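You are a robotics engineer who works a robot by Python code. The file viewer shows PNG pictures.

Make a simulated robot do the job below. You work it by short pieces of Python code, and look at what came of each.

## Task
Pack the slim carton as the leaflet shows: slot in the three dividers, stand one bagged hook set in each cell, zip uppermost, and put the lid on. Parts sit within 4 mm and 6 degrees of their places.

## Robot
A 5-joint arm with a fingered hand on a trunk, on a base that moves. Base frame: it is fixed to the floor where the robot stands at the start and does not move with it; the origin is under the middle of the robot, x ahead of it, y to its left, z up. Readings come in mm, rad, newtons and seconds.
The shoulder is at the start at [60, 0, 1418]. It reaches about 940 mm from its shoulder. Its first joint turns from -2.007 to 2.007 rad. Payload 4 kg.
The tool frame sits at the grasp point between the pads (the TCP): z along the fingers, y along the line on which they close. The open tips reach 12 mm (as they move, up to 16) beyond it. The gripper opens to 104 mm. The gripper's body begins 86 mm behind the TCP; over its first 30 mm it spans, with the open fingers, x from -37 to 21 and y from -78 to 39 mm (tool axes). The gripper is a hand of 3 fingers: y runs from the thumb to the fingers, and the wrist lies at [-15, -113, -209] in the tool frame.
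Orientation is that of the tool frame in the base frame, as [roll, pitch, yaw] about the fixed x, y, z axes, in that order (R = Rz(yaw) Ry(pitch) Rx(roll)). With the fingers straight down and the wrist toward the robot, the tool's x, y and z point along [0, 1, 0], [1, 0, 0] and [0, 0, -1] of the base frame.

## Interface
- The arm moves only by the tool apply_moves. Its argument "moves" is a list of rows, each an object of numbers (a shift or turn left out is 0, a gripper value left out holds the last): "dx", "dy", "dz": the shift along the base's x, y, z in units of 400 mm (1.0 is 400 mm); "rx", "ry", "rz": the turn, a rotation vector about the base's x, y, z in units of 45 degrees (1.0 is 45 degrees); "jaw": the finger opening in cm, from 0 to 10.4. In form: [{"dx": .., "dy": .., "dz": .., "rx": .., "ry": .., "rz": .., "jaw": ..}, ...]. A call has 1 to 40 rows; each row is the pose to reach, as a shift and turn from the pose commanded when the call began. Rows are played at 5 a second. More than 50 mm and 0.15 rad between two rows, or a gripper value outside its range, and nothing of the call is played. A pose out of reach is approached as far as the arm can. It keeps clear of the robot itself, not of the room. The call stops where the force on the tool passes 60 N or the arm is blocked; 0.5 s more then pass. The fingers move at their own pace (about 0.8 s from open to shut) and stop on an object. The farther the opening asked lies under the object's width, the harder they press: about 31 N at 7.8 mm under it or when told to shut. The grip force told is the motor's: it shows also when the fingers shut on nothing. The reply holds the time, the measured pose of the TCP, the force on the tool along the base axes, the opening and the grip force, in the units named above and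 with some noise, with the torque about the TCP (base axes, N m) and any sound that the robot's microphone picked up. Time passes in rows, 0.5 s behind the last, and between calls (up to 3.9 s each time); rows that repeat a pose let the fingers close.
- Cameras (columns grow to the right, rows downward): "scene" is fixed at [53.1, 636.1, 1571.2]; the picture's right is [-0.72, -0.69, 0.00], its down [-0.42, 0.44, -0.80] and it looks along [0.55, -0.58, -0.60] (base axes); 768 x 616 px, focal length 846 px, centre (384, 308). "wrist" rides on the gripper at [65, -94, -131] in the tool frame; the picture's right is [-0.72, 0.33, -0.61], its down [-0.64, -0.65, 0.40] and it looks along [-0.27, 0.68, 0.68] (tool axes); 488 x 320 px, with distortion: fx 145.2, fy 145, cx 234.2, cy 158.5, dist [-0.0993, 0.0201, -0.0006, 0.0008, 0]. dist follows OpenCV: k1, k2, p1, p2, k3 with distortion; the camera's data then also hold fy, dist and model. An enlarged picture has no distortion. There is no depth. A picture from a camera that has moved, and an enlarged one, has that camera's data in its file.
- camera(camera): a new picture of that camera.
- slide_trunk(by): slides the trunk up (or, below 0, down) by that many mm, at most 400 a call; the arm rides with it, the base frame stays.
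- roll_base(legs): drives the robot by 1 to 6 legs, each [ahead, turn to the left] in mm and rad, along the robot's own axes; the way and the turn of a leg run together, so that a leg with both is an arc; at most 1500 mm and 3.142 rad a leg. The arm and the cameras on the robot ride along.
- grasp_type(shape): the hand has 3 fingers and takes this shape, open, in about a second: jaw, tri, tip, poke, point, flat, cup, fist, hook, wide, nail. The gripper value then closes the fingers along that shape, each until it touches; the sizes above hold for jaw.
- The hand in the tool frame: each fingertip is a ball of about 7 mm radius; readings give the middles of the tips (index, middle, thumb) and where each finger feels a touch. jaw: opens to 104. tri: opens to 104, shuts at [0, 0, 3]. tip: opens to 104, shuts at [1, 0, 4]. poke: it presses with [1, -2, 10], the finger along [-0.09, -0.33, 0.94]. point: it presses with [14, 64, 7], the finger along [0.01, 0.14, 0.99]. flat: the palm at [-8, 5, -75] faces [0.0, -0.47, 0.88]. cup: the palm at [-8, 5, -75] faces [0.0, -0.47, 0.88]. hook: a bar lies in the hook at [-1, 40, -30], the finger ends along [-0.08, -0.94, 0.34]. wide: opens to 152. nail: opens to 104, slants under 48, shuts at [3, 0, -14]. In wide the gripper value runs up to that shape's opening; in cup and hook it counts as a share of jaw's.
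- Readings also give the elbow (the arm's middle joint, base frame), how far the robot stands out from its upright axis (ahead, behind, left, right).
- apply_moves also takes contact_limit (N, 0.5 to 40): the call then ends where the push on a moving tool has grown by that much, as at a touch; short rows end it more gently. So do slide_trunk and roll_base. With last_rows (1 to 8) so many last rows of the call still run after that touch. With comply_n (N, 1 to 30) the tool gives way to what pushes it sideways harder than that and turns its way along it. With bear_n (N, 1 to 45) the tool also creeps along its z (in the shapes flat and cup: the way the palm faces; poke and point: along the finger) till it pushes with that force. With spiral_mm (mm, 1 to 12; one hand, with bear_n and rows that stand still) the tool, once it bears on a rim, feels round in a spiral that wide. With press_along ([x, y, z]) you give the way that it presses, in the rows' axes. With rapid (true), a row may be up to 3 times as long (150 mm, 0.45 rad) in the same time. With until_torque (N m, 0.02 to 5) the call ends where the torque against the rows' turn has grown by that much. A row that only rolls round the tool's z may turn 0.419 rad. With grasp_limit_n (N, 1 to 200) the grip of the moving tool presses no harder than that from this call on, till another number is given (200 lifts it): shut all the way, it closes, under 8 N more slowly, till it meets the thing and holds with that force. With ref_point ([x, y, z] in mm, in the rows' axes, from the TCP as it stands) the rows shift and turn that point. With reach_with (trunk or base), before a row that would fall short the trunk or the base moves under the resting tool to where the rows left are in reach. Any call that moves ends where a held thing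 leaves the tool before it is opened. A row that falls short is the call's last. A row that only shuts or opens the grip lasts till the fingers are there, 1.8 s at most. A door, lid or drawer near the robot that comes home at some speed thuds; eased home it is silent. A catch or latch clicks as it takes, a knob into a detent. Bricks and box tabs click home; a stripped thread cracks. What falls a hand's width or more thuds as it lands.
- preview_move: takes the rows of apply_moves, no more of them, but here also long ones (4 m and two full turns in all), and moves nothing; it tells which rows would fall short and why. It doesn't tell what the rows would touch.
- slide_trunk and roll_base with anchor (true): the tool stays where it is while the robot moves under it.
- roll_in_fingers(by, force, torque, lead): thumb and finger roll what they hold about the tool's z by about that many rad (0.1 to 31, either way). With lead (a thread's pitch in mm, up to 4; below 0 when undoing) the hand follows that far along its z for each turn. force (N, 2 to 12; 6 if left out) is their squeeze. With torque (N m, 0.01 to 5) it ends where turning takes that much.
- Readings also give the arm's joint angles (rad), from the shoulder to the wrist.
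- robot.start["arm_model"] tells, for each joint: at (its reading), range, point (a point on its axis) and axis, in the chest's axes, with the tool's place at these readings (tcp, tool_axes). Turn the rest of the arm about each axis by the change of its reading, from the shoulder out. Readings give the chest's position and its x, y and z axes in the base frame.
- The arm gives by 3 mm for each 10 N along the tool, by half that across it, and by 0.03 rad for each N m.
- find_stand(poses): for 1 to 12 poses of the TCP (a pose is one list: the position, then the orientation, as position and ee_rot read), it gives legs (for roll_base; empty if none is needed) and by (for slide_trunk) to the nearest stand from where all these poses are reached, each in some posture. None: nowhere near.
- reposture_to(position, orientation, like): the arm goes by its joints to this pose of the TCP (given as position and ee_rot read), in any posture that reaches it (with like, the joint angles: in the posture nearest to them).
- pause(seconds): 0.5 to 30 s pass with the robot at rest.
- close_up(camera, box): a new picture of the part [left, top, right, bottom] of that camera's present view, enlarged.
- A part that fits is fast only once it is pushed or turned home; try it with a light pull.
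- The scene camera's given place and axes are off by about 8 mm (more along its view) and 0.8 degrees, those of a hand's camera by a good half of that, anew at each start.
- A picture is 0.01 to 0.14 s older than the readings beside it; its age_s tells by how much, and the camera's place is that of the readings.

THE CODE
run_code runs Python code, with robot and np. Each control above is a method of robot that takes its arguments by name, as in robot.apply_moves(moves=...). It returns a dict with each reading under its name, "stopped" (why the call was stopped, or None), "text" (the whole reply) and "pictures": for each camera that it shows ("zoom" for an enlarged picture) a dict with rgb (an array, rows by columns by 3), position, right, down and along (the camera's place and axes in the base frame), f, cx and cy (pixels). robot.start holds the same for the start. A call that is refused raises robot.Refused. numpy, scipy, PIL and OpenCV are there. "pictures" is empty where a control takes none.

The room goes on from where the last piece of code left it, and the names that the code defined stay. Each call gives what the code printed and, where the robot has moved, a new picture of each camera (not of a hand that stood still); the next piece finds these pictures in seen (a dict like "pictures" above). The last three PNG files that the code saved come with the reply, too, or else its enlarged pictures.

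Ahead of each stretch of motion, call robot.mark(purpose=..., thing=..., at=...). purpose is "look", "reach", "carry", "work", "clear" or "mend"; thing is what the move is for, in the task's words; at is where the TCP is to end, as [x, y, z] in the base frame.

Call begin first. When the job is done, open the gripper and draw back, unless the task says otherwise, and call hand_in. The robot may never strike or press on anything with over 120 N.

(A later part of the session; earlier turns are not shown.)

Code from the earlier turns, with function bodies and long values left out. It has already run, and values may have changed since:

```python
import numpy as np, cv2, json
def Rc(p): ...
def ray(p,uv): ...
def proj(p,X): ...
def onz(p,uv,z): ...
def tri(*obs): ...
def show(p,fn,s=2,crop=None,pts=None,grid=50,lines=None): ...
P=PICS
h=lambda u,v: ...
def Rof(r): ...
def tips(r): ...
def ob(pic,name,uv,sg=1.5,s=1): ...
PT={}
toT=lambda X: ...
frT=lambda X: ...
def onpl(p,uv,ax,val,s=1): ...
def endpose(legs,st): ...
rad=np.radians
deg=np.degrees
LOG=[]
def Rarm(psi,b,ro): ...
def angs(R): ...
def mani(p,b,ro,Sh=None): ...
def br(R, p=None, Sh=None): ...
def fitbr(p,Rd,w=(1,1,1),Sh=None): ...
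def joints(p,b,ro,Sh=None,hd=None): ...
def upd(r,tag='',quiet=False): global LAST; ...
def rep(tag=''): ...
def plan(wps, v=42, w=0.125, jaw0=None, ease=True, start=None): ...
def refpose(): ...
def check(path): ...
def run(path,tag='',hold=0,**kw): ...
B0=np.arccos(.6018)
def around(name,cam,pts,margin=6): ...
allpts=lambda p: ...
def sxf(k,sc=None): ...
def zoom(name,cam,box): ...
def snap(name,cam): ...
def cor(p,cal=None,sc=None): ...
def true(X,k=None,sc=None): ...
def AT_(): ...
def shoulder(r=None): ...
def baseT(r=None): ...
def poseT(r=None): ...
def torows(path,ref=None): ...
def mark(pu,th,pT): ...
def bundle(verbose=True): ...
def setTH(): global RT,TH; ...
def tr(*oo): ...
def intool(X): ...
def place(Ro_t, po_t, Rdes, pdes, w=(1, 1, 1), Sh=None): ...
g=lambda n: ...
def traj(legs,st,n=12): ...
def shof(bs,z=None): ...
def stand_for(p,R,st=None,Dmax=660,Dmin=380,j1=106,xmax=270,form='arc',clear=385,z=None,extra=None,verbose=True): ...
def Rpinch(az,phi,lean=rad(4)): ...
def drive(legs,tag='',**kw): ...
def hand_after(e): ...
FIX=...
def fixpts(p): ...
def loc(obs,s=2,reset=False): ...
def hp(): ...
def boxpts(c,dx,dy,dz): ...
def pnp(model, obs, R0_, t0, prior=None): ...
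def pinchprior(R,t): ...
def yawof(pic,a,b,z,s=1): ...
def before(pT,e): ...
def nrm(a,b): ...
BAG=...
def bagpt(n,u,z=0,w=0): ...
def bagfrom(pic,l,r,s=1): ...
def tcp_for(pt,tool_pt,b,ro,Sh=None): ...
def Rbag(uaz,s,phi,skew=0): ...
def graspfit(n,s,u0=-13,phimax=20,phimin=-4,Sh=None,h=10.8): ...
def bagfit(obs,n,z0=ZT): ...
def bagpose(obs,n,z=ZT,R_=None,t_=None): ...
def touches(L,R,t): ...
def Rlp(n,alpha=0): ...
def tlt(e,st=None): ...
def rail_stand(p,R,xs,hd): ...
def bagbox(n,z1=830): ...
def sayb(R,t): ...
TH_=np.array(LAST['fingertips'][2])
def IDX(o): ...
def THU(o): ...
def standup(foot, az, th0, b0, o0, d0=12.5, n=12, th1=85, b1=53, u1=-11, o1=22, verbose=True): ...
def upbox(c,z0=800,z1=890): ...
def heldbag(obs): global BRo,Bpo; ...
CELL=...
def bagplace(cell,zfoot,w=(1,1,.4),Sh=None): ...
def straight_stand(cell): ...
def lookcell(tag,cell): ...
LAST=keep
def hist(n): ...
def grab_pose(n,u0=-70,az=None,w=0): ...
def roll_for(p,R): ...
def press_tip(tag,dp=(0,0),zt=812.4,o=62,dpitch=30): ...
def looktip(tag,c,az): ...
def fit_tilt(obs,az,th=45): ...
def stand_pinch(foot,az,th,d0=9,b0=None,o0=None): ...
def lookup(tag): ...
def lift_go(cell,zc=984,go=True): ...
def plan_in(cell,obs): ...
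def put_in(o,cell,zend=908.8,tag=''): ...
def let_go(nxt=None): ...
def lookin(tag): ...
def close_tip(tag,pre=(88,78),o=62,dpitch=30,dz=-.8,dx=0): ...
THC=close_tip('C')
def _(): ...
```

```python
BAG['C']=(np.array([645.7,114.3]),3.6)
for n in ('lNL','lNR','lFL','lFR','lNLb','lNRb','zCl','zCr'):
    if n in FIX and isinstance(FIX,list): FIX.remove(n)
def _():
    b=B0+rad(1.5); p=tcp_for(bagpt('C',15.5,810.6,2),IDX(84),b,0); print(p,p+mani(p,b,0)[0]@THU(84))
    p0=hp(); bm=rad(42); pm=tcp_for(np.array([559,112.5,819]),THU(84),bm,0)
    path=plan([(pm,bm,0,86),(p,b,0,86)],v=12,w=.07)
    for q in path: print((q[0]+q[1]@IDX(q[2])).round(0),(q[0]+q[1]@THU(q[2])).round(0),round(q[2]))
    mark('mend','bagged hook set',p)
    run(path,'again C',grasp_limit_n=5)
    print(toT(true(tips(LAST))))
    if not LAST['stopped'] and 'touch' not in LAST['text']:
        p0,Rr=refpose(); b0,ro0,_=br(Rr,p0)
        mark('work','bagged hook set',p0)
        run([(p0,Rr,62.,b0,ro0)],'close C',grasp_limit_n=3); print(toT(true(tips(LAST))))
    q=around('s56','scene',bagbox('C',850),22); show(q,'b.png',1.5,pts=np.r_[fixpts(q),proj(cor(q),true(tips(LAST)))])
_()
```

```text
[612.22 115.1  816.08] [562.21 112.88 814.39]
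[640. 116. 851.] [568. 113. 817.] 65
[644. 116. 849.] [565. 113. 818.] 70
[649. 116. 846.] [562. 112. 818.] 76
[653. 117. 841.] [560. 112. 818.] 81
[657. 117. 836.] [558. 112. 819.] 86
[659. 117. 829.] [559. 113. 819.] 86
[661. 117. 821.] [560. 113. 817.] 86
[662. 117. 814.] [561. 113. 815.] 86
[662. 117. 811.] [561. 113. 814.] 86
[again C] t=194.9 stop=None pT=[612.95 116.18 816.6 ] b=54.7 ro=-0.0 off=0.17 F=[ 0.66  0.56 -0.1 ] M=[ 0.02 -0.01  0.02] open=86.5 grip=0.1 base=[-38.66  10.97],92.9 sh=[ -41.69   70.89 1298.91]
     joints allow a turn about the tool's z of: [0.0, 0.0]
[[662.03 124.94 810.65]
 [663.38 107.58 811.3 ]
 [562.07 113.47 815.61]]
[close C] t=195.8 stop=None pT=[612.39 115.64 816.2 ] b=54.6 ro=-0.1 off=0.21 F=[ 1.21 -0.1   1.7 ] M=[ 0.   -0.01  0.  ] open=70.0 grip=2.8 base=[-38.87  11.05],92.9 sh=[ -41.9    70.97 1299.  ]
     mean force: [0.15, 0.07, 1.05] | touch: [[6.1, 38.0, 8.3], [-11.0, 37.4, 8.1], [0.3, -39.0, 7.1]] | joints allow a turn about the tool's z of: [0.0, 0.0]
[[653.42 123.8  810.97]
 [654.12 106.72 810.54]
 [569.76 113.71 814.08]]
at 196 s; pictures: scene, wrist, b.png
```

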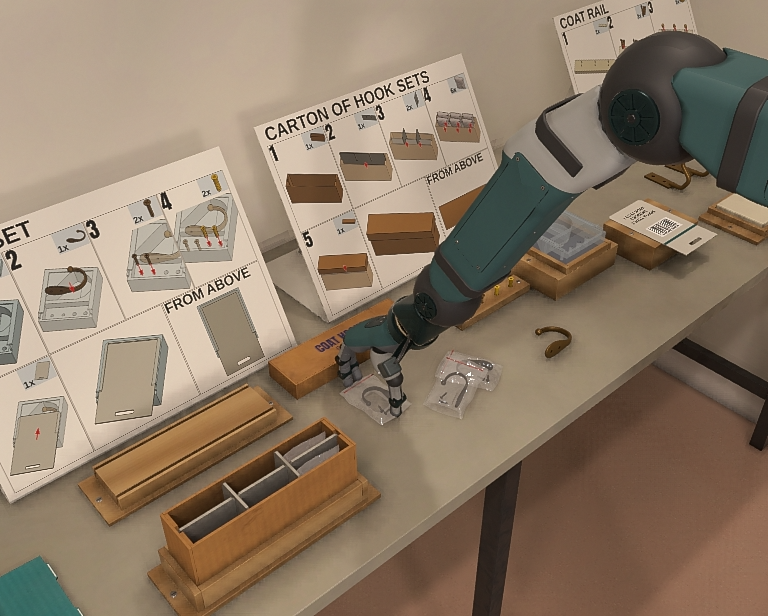

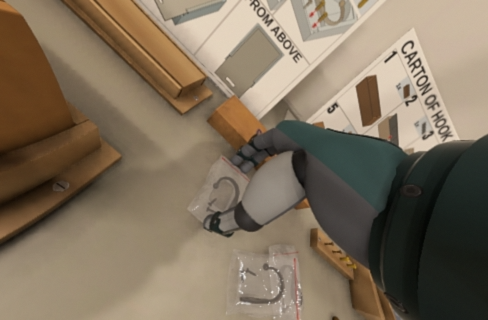

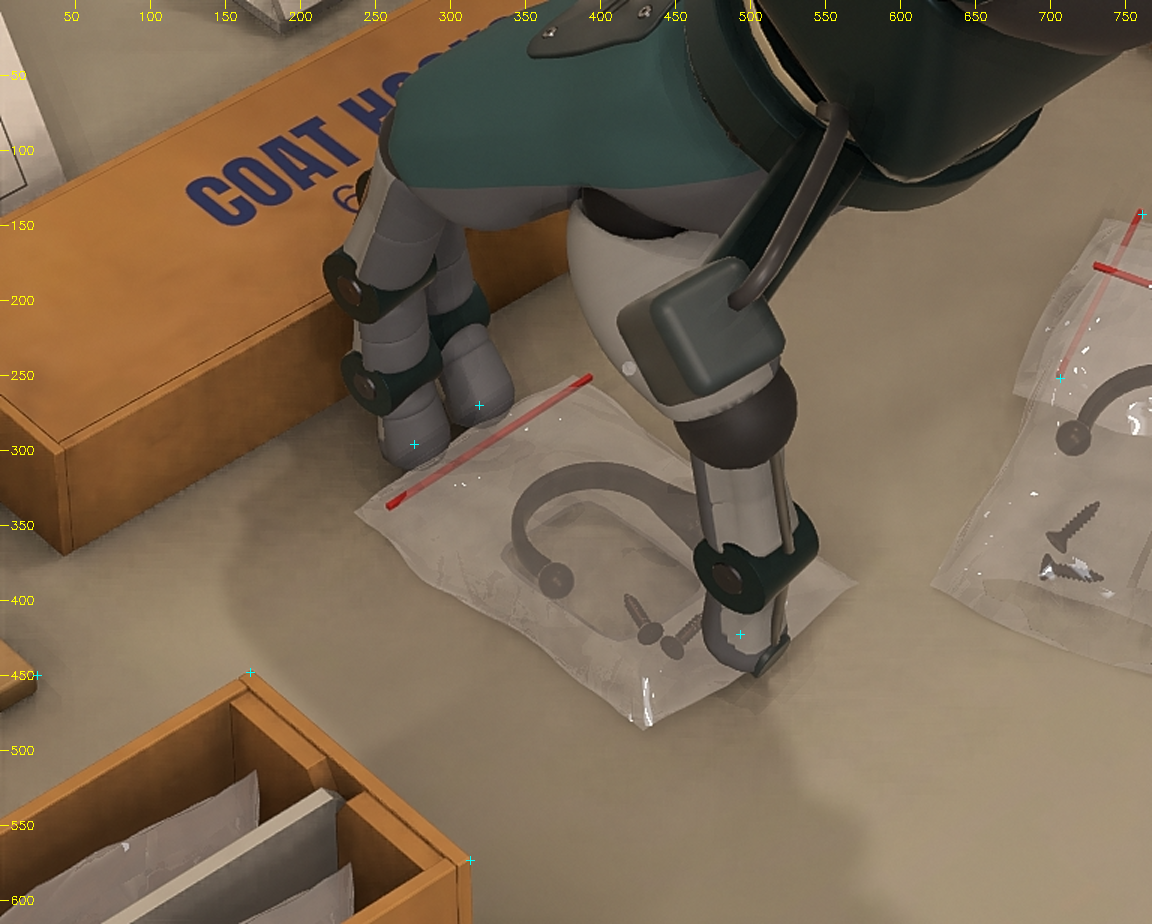

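```python
def _():
    p0,Rr=refpose(); b=B0+rad(2.3); p=np.r_[p0[:2]+[-3,-.2],812.4]
    mark('mend','bagged hook set',p)
    path=[(p0+[-1,0,0],Rr,77.,br(Rr,p0)[0],0.)]+[(np.r_[p[:2],z],mani(p,b,0)[0],77.,b,0.) for z in (815.6,814.4,813.2,812.2)]
    run(path,'press C',contact_limit=2,grasp_limit_n=3); print(toT(true(tips(LAST))))
    p0,Rr=refpose(); b0,ro0,_=br(Rr,p0); c=p0+Rr@TH_; print('thumb',c)
    path=[(p0,Rr,62.,b0,ro0)]
    for s in np.linspace(0,1,9)[1:]:
        bb=b0-rad(30)*s; q=tcp_for(c,TH_,bb,0); path.append((q,mani(q,bb,0)[0],62.,bb,0.))
    mark('work','bagged hook set',path[-1][0])
    run(path,'tip C',contact_limit=12,grasp_limit_n=3)
    return c
THC=_(); looktip('57',THC,rad(2.6))
```

```text
[press C] t=197.3 stop=stopped in row 5: the force on the tool changed by as much as was asked; the commanded pose now lies on the row's line, as far along as the tool got pT=[610.24 114.95 813.7 ] b=55.4 ro=-0.3 off=-0.01 F=[-0.71  0.14  1.8 ] M=[0.01 0.02 0.04] open=75.9 grip=0.1 base=[-38.77  11.06],92.9 sh=[ -41.8    70.98 1298.9 ]
     touch: [-, [-7.1, 46.5, 12.4], [-0.4, -42.6, 8.0]] | joints allow a turn about the tool's z of: [0.0, 0.0] | stopped in row 5: the force on the tool changed by as much as was asked; the commanded pose now lies on the row's line, as far along as the tool got
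[[653.97 123.26 807.54]
 [656.48 106.56 807.42]
 [563.   112.55 812.37]]
thumb [563.45 112.37 813.15]
[tip C] t=199.0 stop=stopped in row 6: the held thing left the tool; the commanded pose is now the measured one pT=[607.39 115.41 825.5 ] b=42.1 ro=0.3 off=-0.10 F=[0.17 0.32 0.9 ] M=[-0.04  0.01 -0.02] open=64.0 grip=3.1 base=[-38.66  10.97],92.9 sh=[ -41.69   70.89 1298.91]
     joints allow a turn about the tool's z of: [0.0, 0.0] | stopped in row 6: the held thing left the tool; the commanded pose is now the measured one
at 199 s; pictures: scene, wrist, a.png, b.png
```

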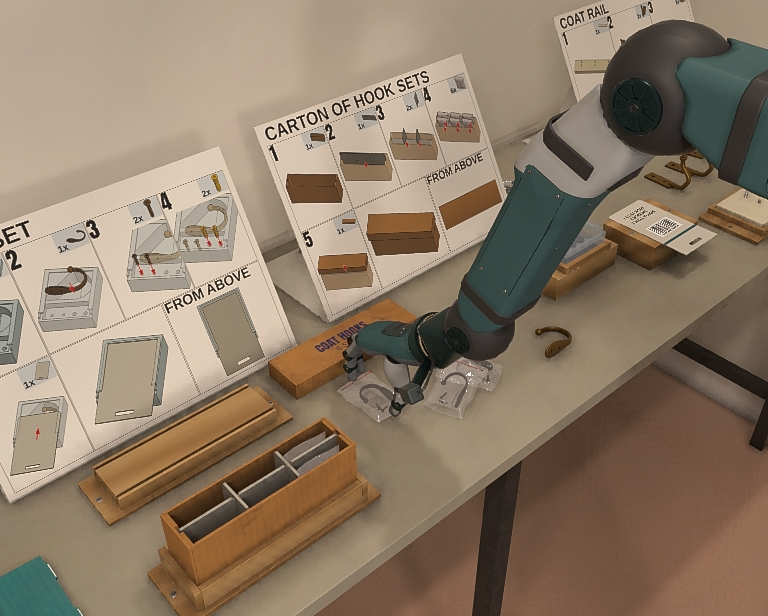

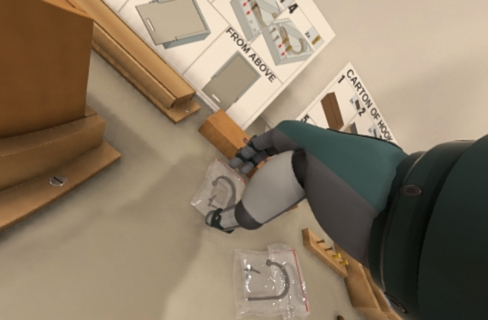

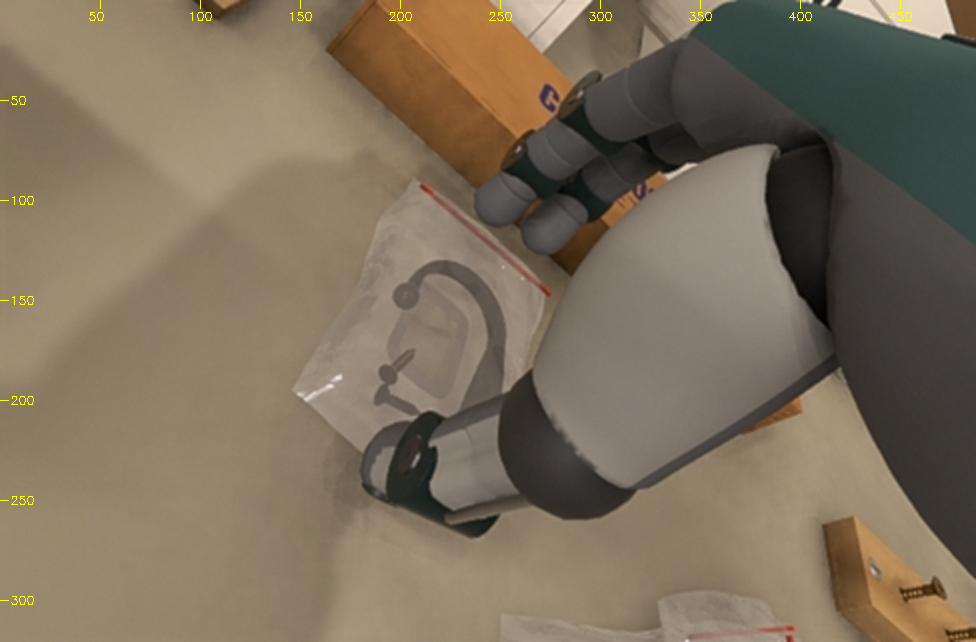

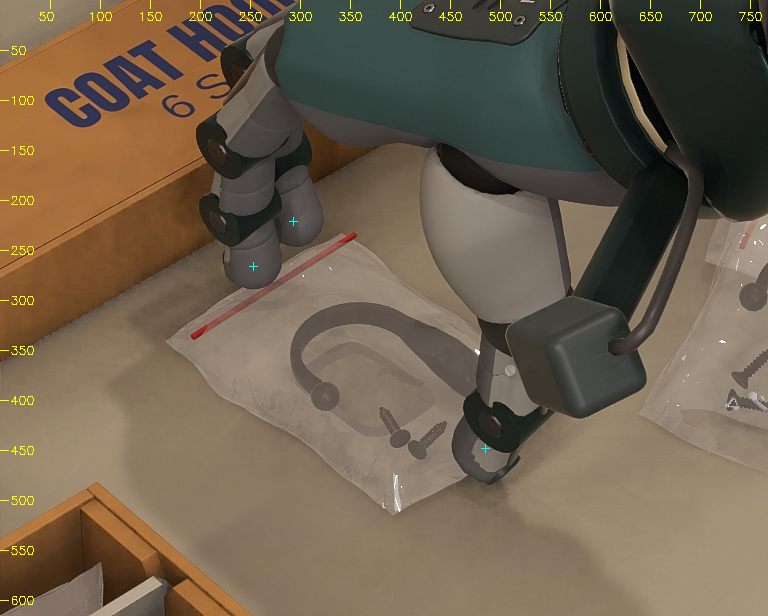

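```python
print(list(P.keys())[-62:])
print(bagfrom('s56',(388,507),(591,376),1.5)); print(bagfrom('s57',(192,337),(356,235),1))
for tag,l in LOG:
    if tag in ('above A','press A','tip 30','above B','press B','tip B','press C','close C','tip C'): print(tag,l['time'],l['opening'],l['finger_force'],l['force'],[x for x in l['text'].split('\n') if x.startswith(('touch','fingertips'))])
```

```text
['s28', 'w29', 's29', 'w30', 's30', 'w31', 's31', 'w32', 'w33', 's34', 'w34', 'w34b', 'w35', 'w35_A', 'w36', 's36', 's37', 'w37', 'w37b', 'w38', 's38', 'w39', 's39', 'w40', 's40', 'w41', 'w41h', 's41', 'w42', 's42', 'w43', 's43', 's43b', 'w44', 's44', 'w45', 's45', 'w46', 's46', 'w47', 's47', 'w48', 'w48h', 's48', 's49', 's49b', 'w50', 's50', 's50b', 'w50f', 'w51', 'w51f', 'w52', 's52', 'w53', 's53', 'w54', 's54', 's55', 's56', 'w57', 's57']
zip (array([641.93, 113.59]), np.float64(2.777983206594954)) len 53.9
(array([641.93, 113.59]), np.float64(2.777983206594954))
zip (array([647.76, 112.86]), np.float64(1.857841543322563)) len 53.8
(array([647.76, 112.86]), np.float64(1.857841543322563))
above A 129.6 79.8 0.2 [0.7, -0.2, 0.6] ['fingertips: [[6.8, 46.5, 3.8], [-10.9, 46.6, 4.0], [-0.3, -46.8, 2.5]]']
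press A 131.9 79.8 0.0 [-0.4, 0.8, 0.1] ['fingertips: [[6.8, 46.5, 3.8], [-10.9, 46.6, 4.0], [-0.3, -46.8, 2.5]]', 'touch: [-, [-7.3, 47.2, 12.0], -]']
tip 30 134.6 59.5 1.1 [0.1, 0.5, 1.1] ['fingertips: [[6.6, 37.5, 4.2], [-11.2, 35.7, 4.5], [-0.1, -38.3, 3.1]]', 'touch: [[7.0, 37.3, -10.0], -, [-0.6, -31.5, 6.4]]']
above B 155.8 77.0 0.0 [0.0, -0.2, 0.1] ['fingertips: [[6.8, 44.4, 4.1], [-10.8, 45.3, 3.9], [0.6, -47.5, 3.7]]']
press B 157.5 77.0 0.0 [-0.6, 0.4, 2.1] ['fingertips: [[6.8, 44.4, 4.1], [-10.8, 45.3, 3.9], [0.6, -47.5, 3.7]]', 'touch: [-, [-10.0, 46.4, 11.8], -]']
tip B 160.1 64.2 2.6 [0.3, 0.0, -0.5] ['fingertips: [[6.0, 39.4, 3.9], [-11.4, 38.0, 3.8], [0.3, -39.5, 2.8]]', 'touch: [[7.0, 35.7, -4.6], -, [-0.2, -34.9, 5.7]]']
press C 179.3 96.7 0.2 [0.0, 0.4, -0.1] ['fingertips: [[6.2, 57.6, 3.0], [-11.2, 57.0, 4.2], [0.4, -58.9, 2.1]]']
tip C 192.6 62.7 0.0 [1.4, -0.3, 0.5] ['fingertips: [[5.0, 39.2, 3.8], [-11.5, 39.2, 4.1], [0.9, -38.7, 3.0]]']
close C 195.8 70.0 2.8 [1.2, -0.2, 1.7] ['fingertips: [[6.2, 41.5, 4.1], [-10.9, 41.4, 4.5], [0.1, -42.6, 3.3]]', 'touch: [[6.1, 38.0, 8.3], [-11.0, 37.4, 8.1], [0.3, -39.0, 7.1]]']
press C 197.3 75.9 0.1 [-0.7, 0.2, 1.8] ['fingertips: [[6.2, 44.3, 4.3], [-10.6, 46.0, 4.4], [-0.1, -47.2, 3.3]]', 'touch: [-, [-7.1, 46.5, 12.4], [-0.4, -42.6, 8.0]]']
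tip C 199.0 64.0 3.1 [0.2, 0.3, 0.9] ['fingertips: [[5.8, 36.8, 4.2], [-11.3, 41.3, 3.8], [-0.2, -38.3, 3.1]]']
at 199 s; pictures: none, as the robot has not moved
```

```python
show(P['s36'],'a.png',1.3); show(P['s37'],'b.png',1.3); show(P['w37b'],'c.png',2)
```

```text
at 199 s; pictures: a.png, b.png, c.png
```

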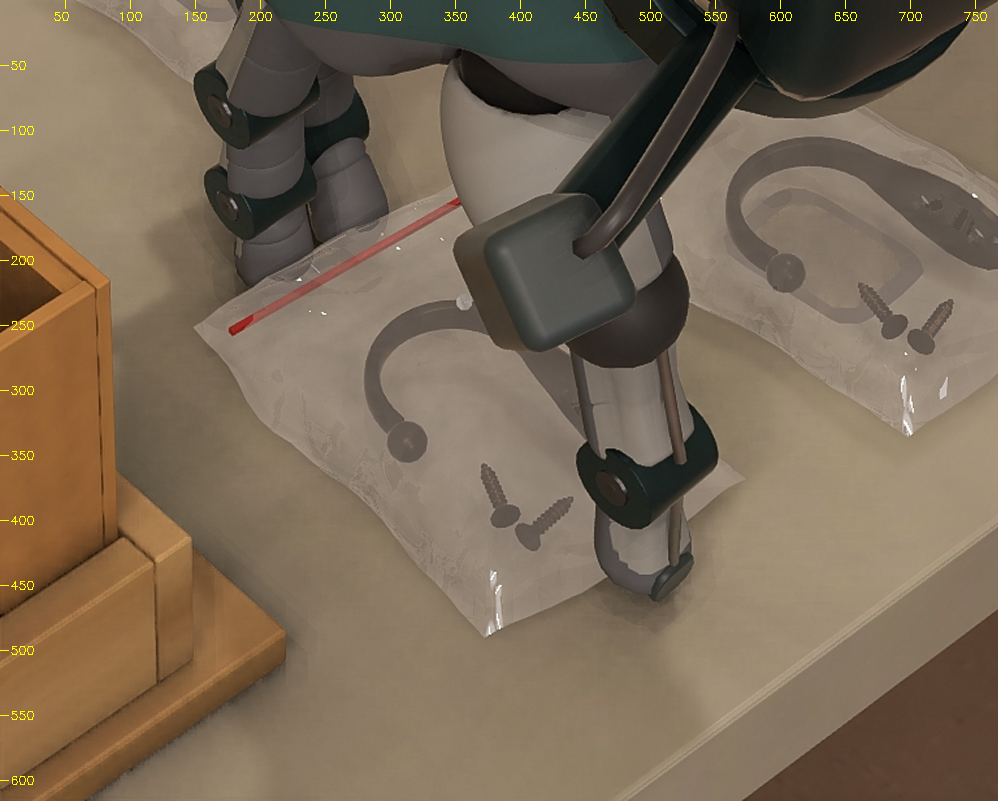

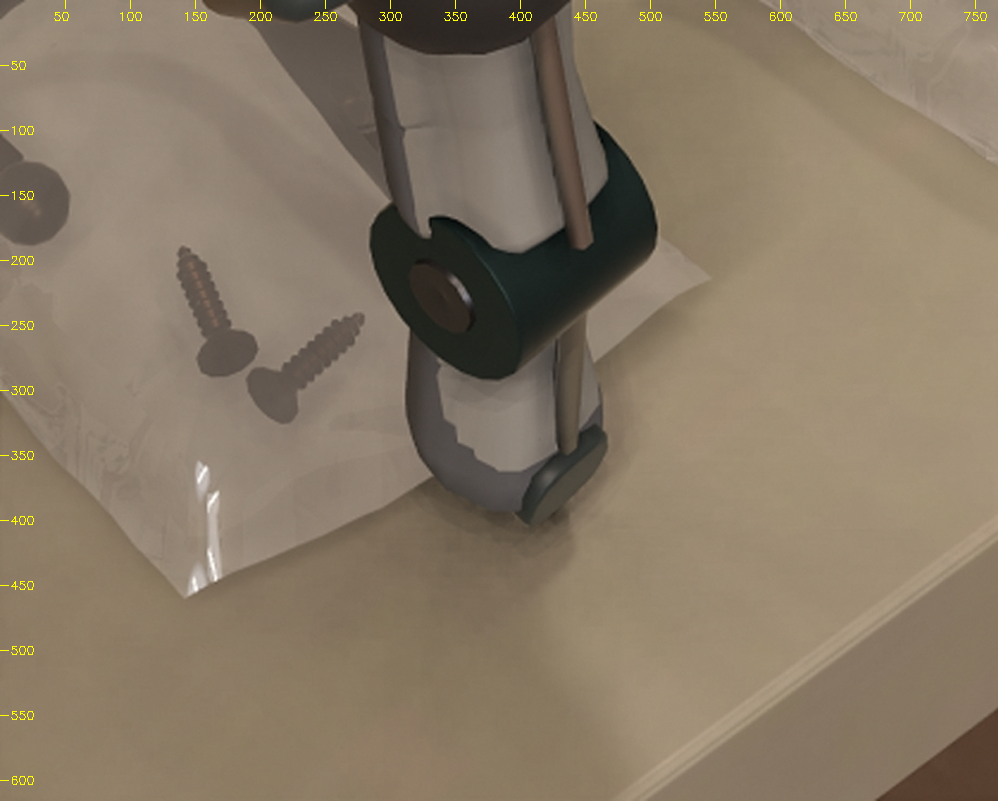

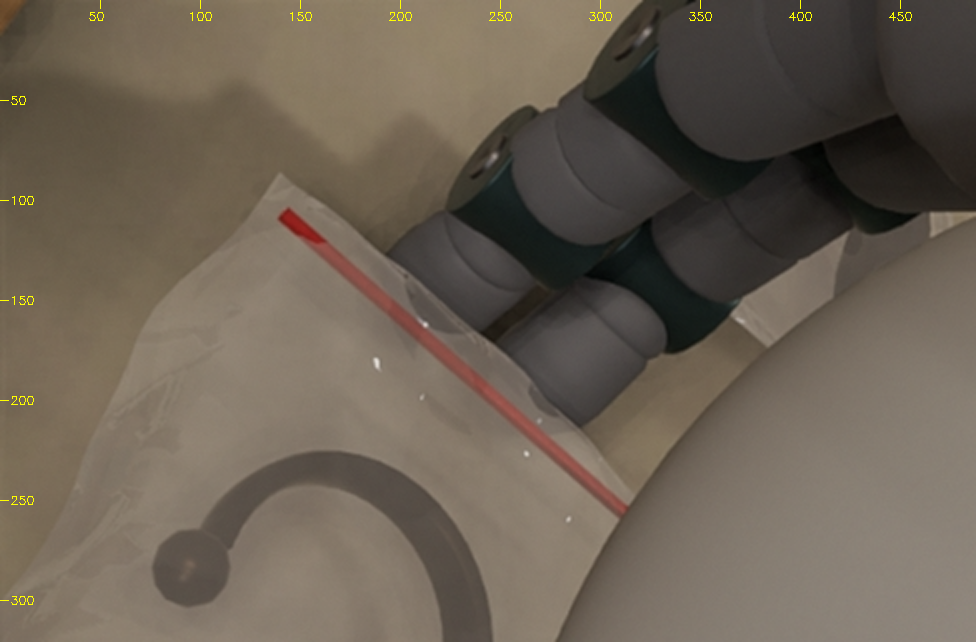

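```python
BAG['C']=(np.array([647.8,112.9]),1.9)
def _():
    def at(u,z,b,o): return (tcp_for(bagpt('C',u,z,2),IDX(o),rad(b),0),rad(b),0,o)
    path=plan([at(15,822,49,84),at(14.5,810.6,55,86)],v=7,w=.05)
    st=np.r_[path[-1][0],path[-1][3],0,86]
    path+=plan([at(9,810.4,58,84),at(3.5,810.4,61.5,78)],v=6,w=.05,start=st,jaw0=86,ease=False)
    for q in path: print((q[0]+q[1]@IDX(q[2])).round(0),(q[0]+q[1]@THU(q[2])).round(0),round(q[2]),round(deg(q[3])))
    mark('mend','bagged hook set',path[-1][0])
    run(path,'pull C',grasp_limit_n=5,contact_limit=5); print(toT(true(tips(LAST))))
    q=around('s58','scene',bagbox('C',850),22); show(q,'b.png',1.5,pts=np.r_[fixpts(q),proj(cor(q),true(tips(LAST)))])
_()
```

```text
[650. 116. 828.] [569. 113. 816.] 66 44
[657. 116. 825.] [567. 112. 816.] 75 46
[663. 115. 822.] [564. 111. 816.] 84 49
[663. 115. 817.] [563. 111. 816.] 85 52
[663. 115. 813.] [562. 111. 816.] 86 54
[662. 115. 811.] [561. 111. 815.] 86 55
[658. 115. 810.] [559. 111. 819.] 85 57
[654. 115. 810.] [558. 111. 822.] 82 59
[651. 115. 810.] [560. 111. 825.] 78 62
[pull C] t=201.3 stop=None pT=[607.6  113.02 821.3 ] b=61.4 ro=0.1 off=-0.03 F=[ 0.47 -0.76 -0.1 ] M=[ 0.02  0.01 -0.03] open=80.1 grip=4.5 base=[-38.77  11.06],92.9 sh=[ -41.8    70.98 1298.9 ]
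     joints allow a turn about the tool's z of: [0.0, 0.0]
[[652.04 119.72 811.06]
 [653.44 104.07 810.75]
 [560.59 110.41 824.92]]
at 201 s; pictures: scene, wrist, b.png
```

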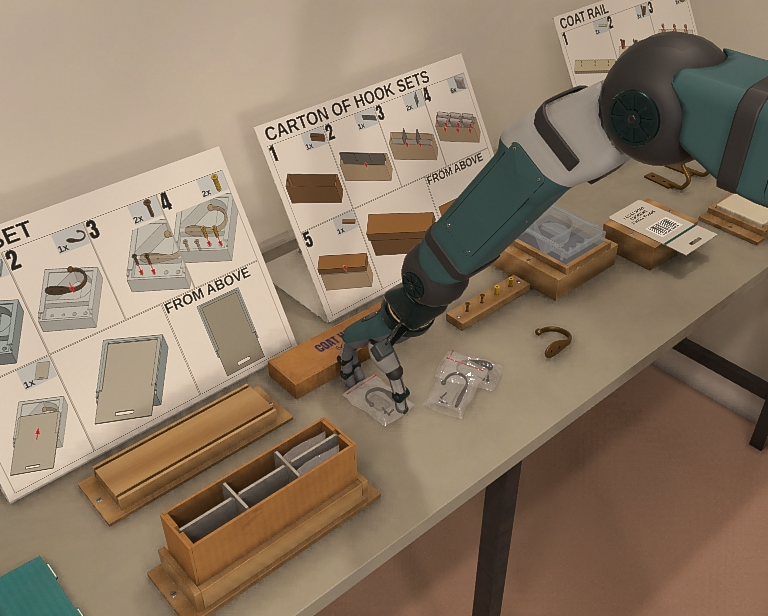

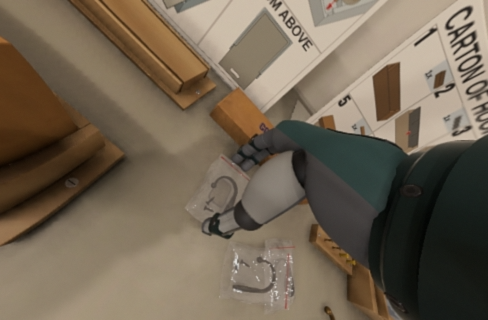

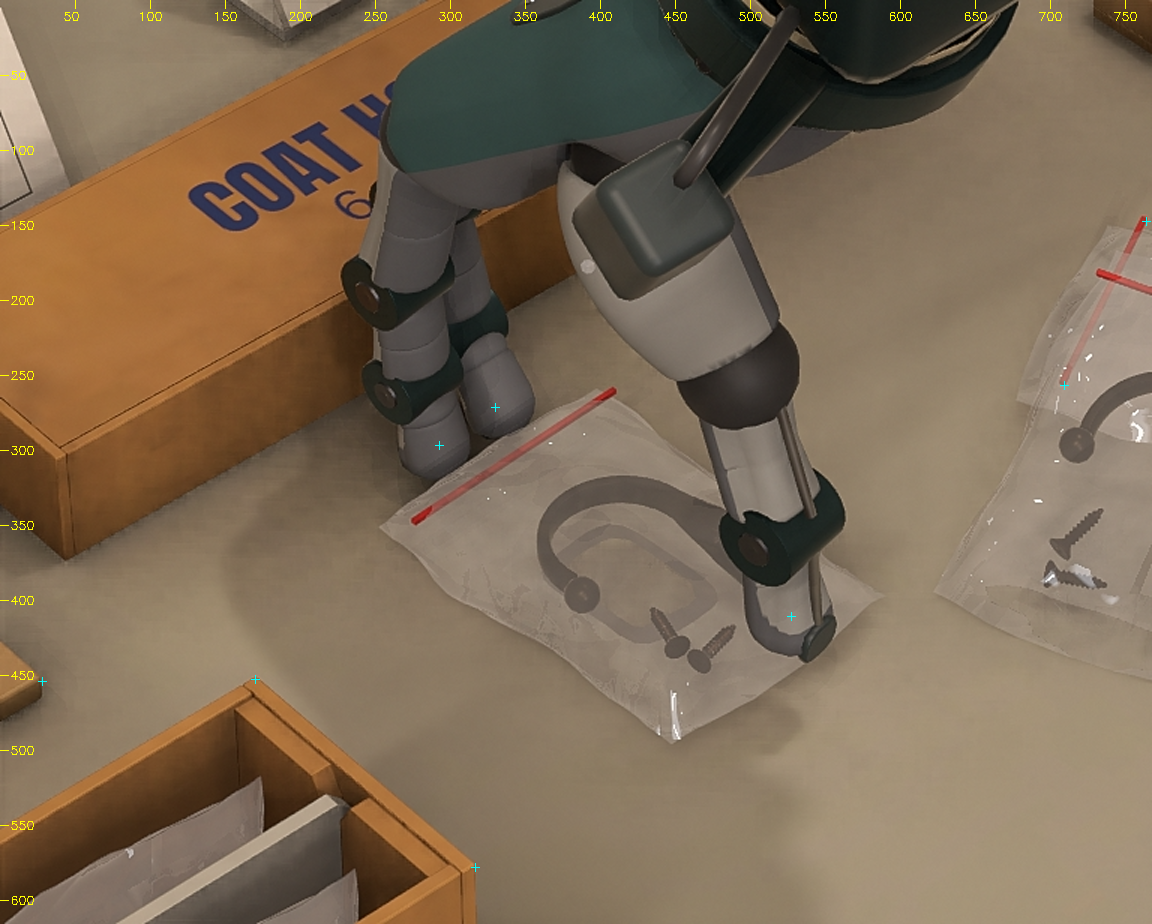

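```python
BAG['C']=bagfrom('s58',(413,522),(615,391),1.5)
def _():
    def at(z,b): return (tcp_for(bagpt('C',-67.5,z,1.5),THU(77),rad(b),0),rad(b),0,77)
    path=plan([at(826,60)],v=8,w=.05,ease=False); st=np.r_[path[-1][0],path[-1][3],0,77]
    path+=plan([at(819,56),at(811.8,55.2)],v=4,w=.03,start=st,jaw0=77,ease=False)
    for q in path: print((q[0]+q[1]@IDX(q[2])).round(1),(q[0]+q[1]@THU(q[2])).round(1),round(q[2]),round(deg(q[3])))
    mark('work','bagged hook set',path[-1][0])
    run(path,'press C',grasp_limit_n=5,contact_limit=3); print(toT(true(tips(LAST))))
    q=around('s59','scene',bagbox('C',850),22); show(q,'b.png',1.5,pts=np.r_[fixpts(q),proj(cor(q),true(tips(LAST)))])
_()
```

```text
zip (array([637.54, 112.16]), np.float64(2.797248666888148)) len 53.8
[656.8 114.4 812. ] [565.4 110.7 825.6] 78 61
[661.1 114.  813.6] [570.1 110.4 826. ] 77 60
[661.5 114.  814.4] [570.  110.4 824.1] 77 58
[661.7 114.  813.8] [570.  110.4 820.8] 77 57
[661.8 114.  810.8] [570.1 110.4 816. ] 77 56
[661.9 114.  807.1] [570.1 110.4 811.8] 77 55
[press C] t=203.4 stop=stopped in row 6: the force on the tool changed by as much as was asked; the commanded pose now lies on the row's line, as far along as the tool got pT=[617.   112.22 814.4 ] b=55.5 ro=-0.0 off=-0.07 F=[ 0.74 -0.44 -0.3 ] M=[0.01 0.03 0.01] open=72.6 grip=5.1 base=[-38.87  11.05],92.9 sh=[ -41.9    70.97 1298.9 ]
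     touch: [[6.1, 39.6, -1.1], [-11.4, 38.4, 0.1], [-0.5, -38.6, 5.9]] | joints allow a turn about the tool's z of: [0.0, 0.0] | stopped in row 6: the force on the tool changed by as much as was asked; the commanded pose now lies on the row's line, as far along as the tool got
[[660.56 118.94 808.68]
 [661.18 102.85 808.4 ]
 [572.45 110.35 813.44]]
at 203 s; pictures: scene, wrist, b.png
```

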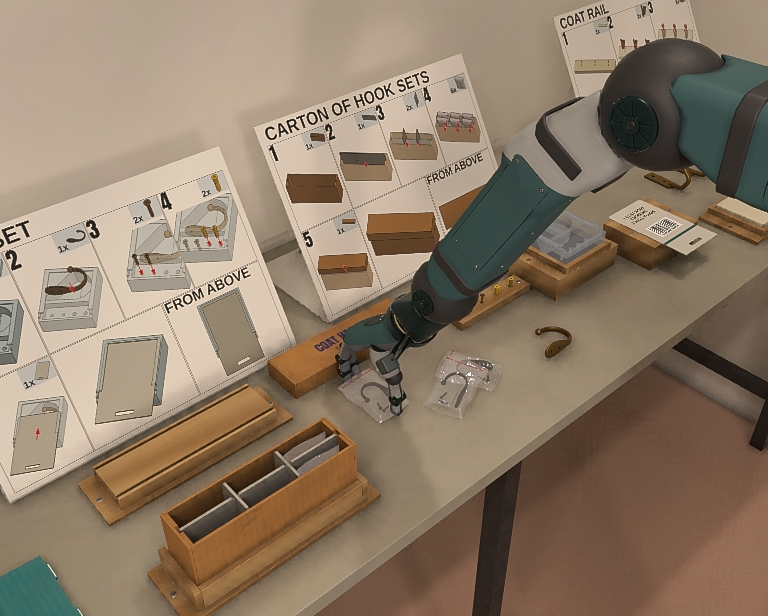

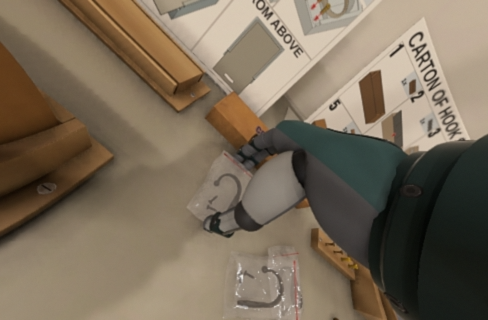

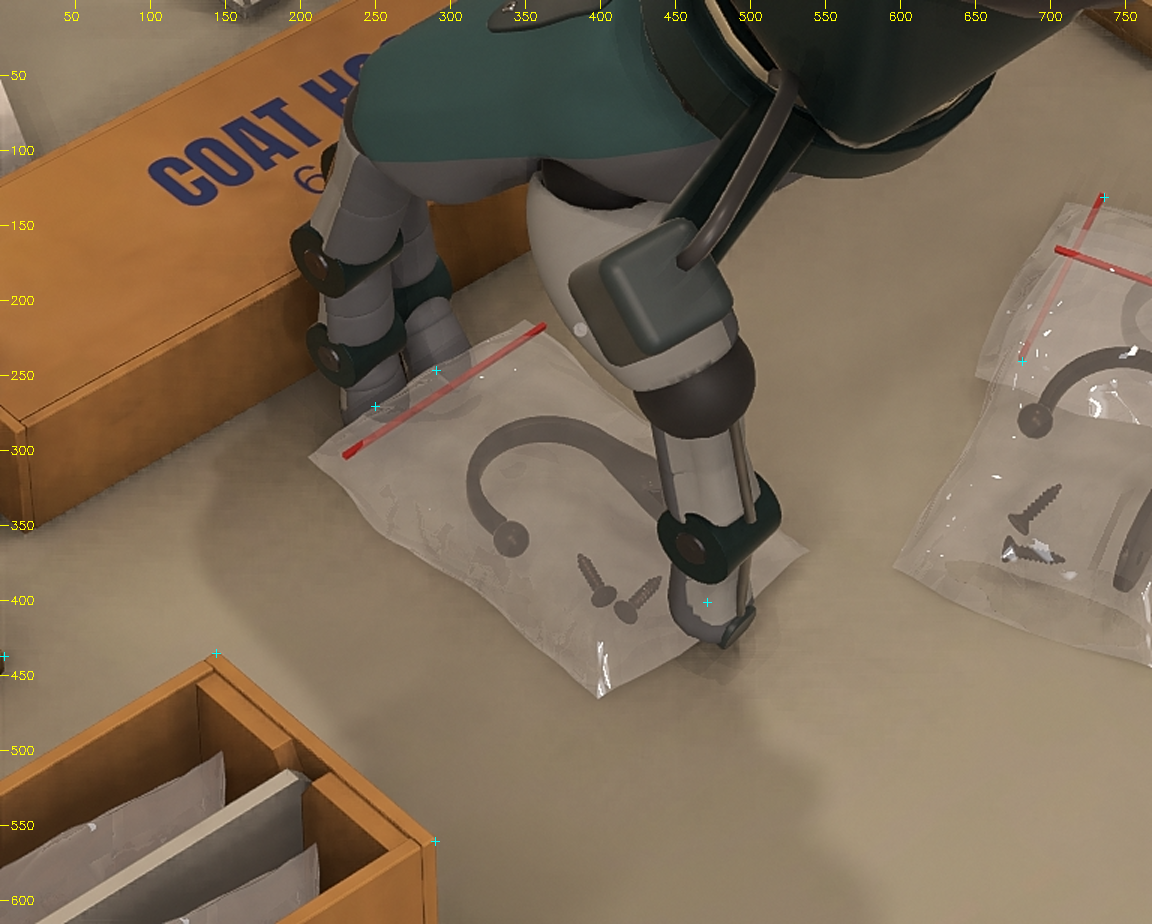

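```python
def tip_only(tag,o=62,dpitch=30,hold=1):
    p0,Rr=refpose(); b0,ro0,_=br(Rr,p0); c=p0+Rr@TH_; print('thumb',c)
    path=[(p0,Rr,float(o),b0,ro0)]*hold
    for s in np.linspace(0,1,9)[1:]:
        bb=b0-rad(dpitch)*s; q=tcp_for(c,TH_,bb,0); path.append((q,mani(q,bb,0)[0],float(o),bb,0.))
    mark('work','bagged hook set',path[-1][0])
    run(path,'tip '+tag,contact_limit=12,grasp_limit_n=3)
    return c
THC=tip_only('C',hold=0); looktip('60',THC,rad(2.6))
```

```text
thumb [570.18 110.05 813.94]
[tip C] t=205.5 stop=None pT=[609.38 112.07 836.6 ] b=25.6 ro=-0.2 off=0.11 F=[0.06 0.51 1.1 ] M=[-0.03 -0.04 -0.01] open=59.7 grip=1.1 base=[-38.67  11.07],92.9 sh=[ -41.7    70.99 1299.  ]
     touch: [[8.0, 36.0, -10.9], -, -] | joints allow a turn about the tool's z of: [0.0, 0.0]
at 206 s; pictures: scene, wrist, a.png, b.png
```

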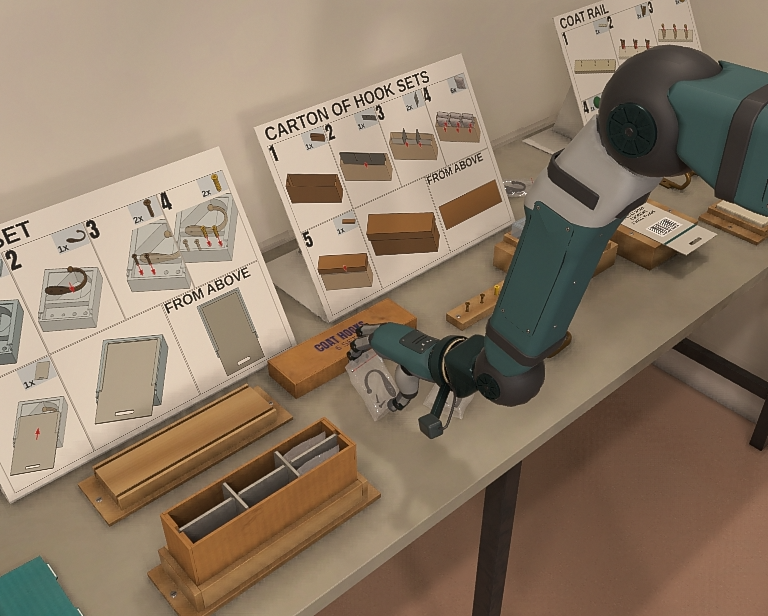

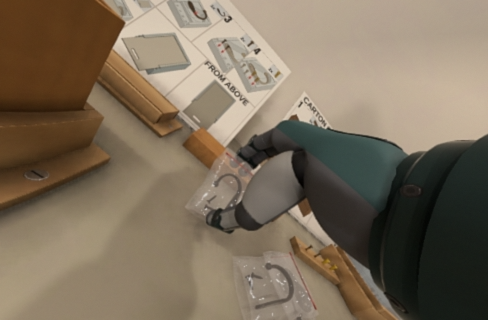

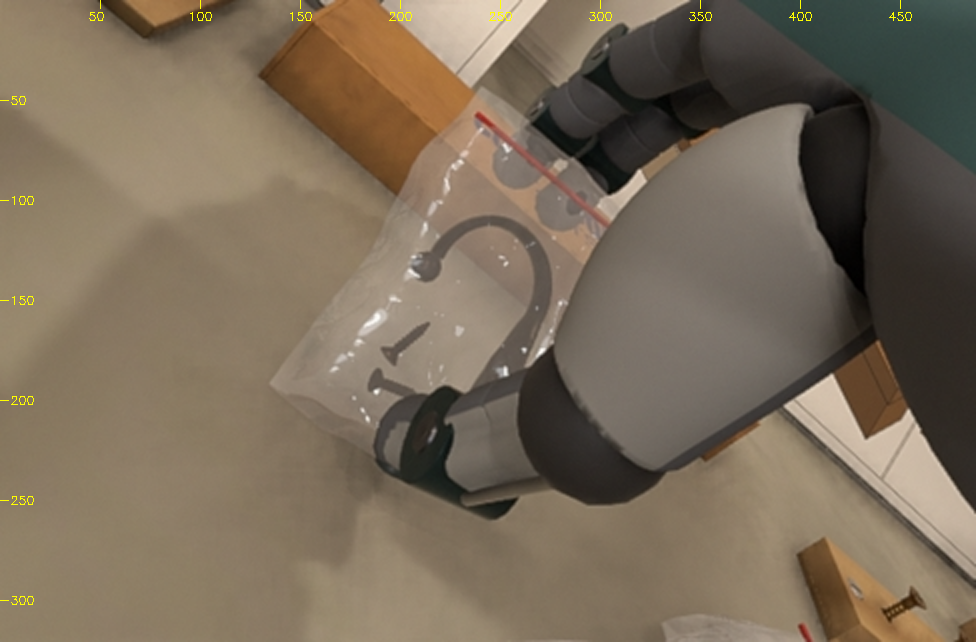

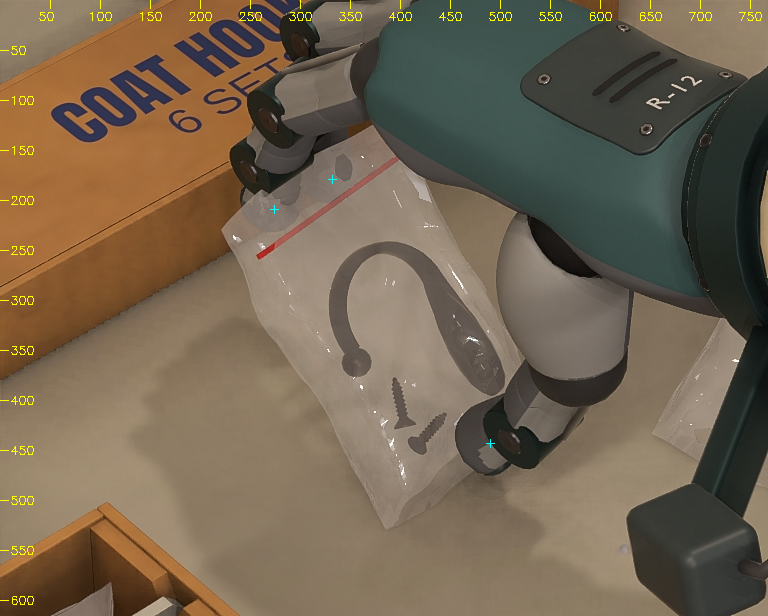

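```python
foot,th=fit_tilt({'w60':(2,dict(zl=(476,114),ball=(425,266),bl=(270,384),tl=(480,88))),'s60':(1,dict(zl=(258,257),ball=(357,362),bl=(387,529),tl=(222,230)))},rad(3))
def _():
    az=mani(hp(),br(poseT()[1],hp())[0],0)[1]; e=np.array([np.cos(az),np.sin(az),0]); p=hp()
    f=p+e*((foot-p)@e+.8); f[2]=802.5; print(f)
    if 40<th<56: stand_pinch(f,az,th,d0=12); lookup('61')
_()
```

```text
pnp cost 18.9 t [638.22 115.15 850.42] +- [0.72 0.47 0.73] rot [ 2.16 -2.63  7.24] +- [1.33 0.81 1.49] [('ball', [0.6, 0.4]), ('bl', [0.0, 0.6]), ('tl', [-2.0, -0.7])]
tilt 47.8 az 10.3 side 1.8 foot [587.92 107.68 799.34] tips [[3.8, 3.0, -4.6], [1.7, -14.4, -2.0], [-66.4, 5.1, 22.5]] arm az 2.3
[588.58 111.24 802.5 ]
first step [1.24 0.05 4.53]
rows 14 jmin [ 1.58  1.21  1.49 -0.83  0.  ] jmax [ 1.58  1.4   1.55 -0.21  0.  ]
   preview: every row is in reach
fingertips at the last pose, as now bent (base frame): [[632.0, 65.0, 863.0], [630.0, 48.0, 863.0], [556.0, 63.0, 864.0]]
[stand up] t=208.8 stop=None pT=[586.02 111.77 867.  ] b=53.0 ro=0.3 off=-0.01 F=[0.6  0.05 0.4 ] M=[ 0.   -0.03  0.  ] open=14.2 grip=5.7 base=[-38.67  11.07],92.9 sh=[ -41.7    70.99 1298.9 ]
     touch: [[5.5, 8.1, 3.8], [-12.3, 9.1, 4.2], [0.9, -10.3, 4.4]] | joints allow a turn about the tool's z of: [0.0, 0.0]
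at 209 s; pictures: scene, wrist, a.png, b.png
```

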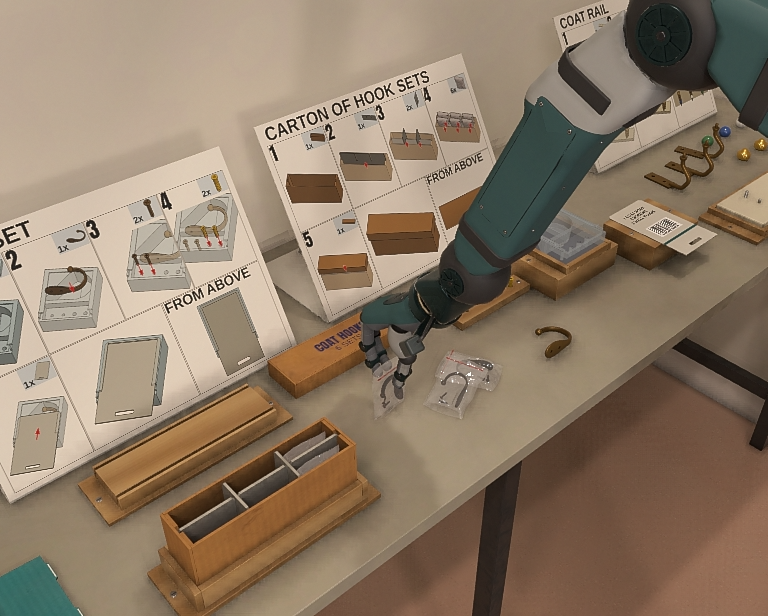

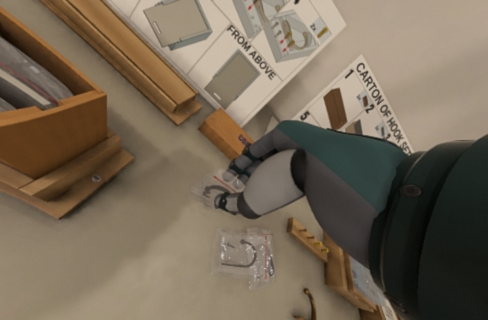

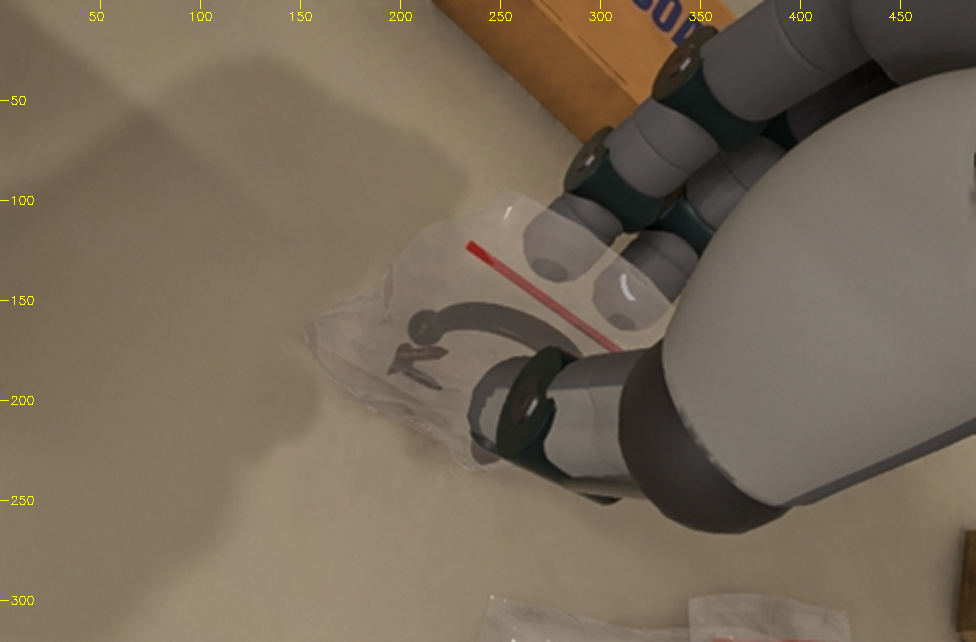

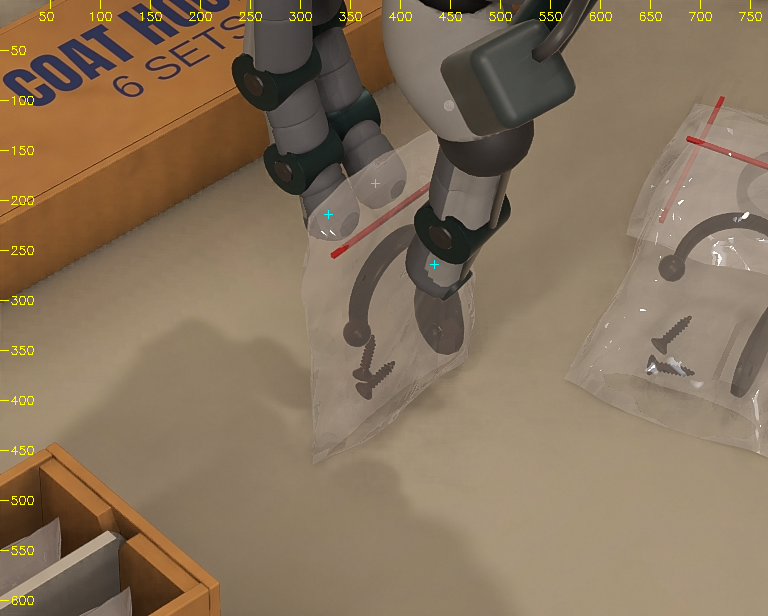

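```python
def lift_go(cell,az=-2,zc=984,go=True):
    p0,Rr=refpose(); b0,ro0,_=br(Rr,p0)
    Rq=Rarm(rad(az),rad(49),0); pq=np.r_[CELL[cell]+[-1,2],zc]; legs=roll_for(pq,Rq); e=traj(legs,baseT())[-1]; pre=before(pq,e); print(legs,pre)
    path=[(p0,Rr,0.,b0,ro0),(p0+[0,0,3],Rr,0.,b0,ro0),(p0+[0,0,10],Rr,0.,b0,ro0)]
    path+=plan([(p0+.1*(pre-p0)*[1,1,0]+[0,0,45],b0,0,0),(pre,rad(49),0,0)],v=22,start=np.r_[p0+[0,0,10],b0,ro0,0]); check(path)
    mark('carry','bagged hook set',np.r_[CELL[cell],910])
    run(path,'lift',grasp_limit_n=10)
    if go and LAST['opening']>9 and not LAST['stopped']: drive(legs,'to cell'); return True
    return legs
def lookcell(tag,cell):
    c=CELL[cell]
    p=around('w'+tag,'wrist',[PT[n] for n in ('cNR','cFR','cFL','cNL','rNL','scrRL')],4); show(p,'a.png',2,pts=fixpts(p))
    p=around('w'+tag+'h','wrist',upbox(c,890,hp()[2]+22),3); show(p,'b.png',2,pts=fixpts(p))
    p=around('s'+tag,'scene',upbox(c,890,hp()[2]+22),8); show(p,'c.png',1,pts=fixpts(p))
print(FIX)
cell=('f','L')
if lift_go(cell) is True: lookcell('62',cell)
```

```text
['cNL', 'cNR', 'cFL', 'cFR', 'scrCL', 'scrRL', 'scrRR', 'rNL', 'rFL', 'rNR', 'zDl', 'zDr']
[[np.float64(348.3559427463849), 0]] [555.96  65.19 984.  ]
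rows 11 jmin [ 1.58  0.87  1.49 -0.27  0.  ] jmax [ 1.66  1.22  1.83 -0.18  0.01]
   preview: every row is in reach
fingertips at the last pose, as now bent (base frame): [[575.0, 21.0, 981.0], [574.0, 4.0, 981.0], [544.0, 19.0, 980.0]]
[lift] t=211.5 stop=None pT=[556.55  64.49 984.4 ] b=48.7 ro=-0.1 off=-0.15 F=[0.15 0.61 0.4 ] M=[ 0.01 -0.01  0.01] open=16.3 grip=9.7 base=[-38.77  11.06],92.9 sh=[ -41.8    70.98 1298.9 ]
     touch: [[6.2, 9.0, 4.2], [-11.0, 9.6, 2.5], [0.7, -10.2, 2.4]] | joints allow a turn about the tool's z of: [0.0, 0.0]
[to cell] t=214.0 stop=None pT=[540.28 408.35 984.5 ] b=48.8 ro=-0.1 off=-0.15 F=[ 0.52 -0.16  0.1 ] M=[-0.03 -0.03  0.03] open=16.5 grip=10.1 base=[-55.19 357.92],92.7 sh=[ -58.    417.86 1298.67]
     touch: [[6.1, 9.0, 3.0], [-11.7, 10.5, 3.0], [-0.2, -9.7, 2.7]]
at 214 s; pictures: scene, wrist, a.png, b.png, c.png
```

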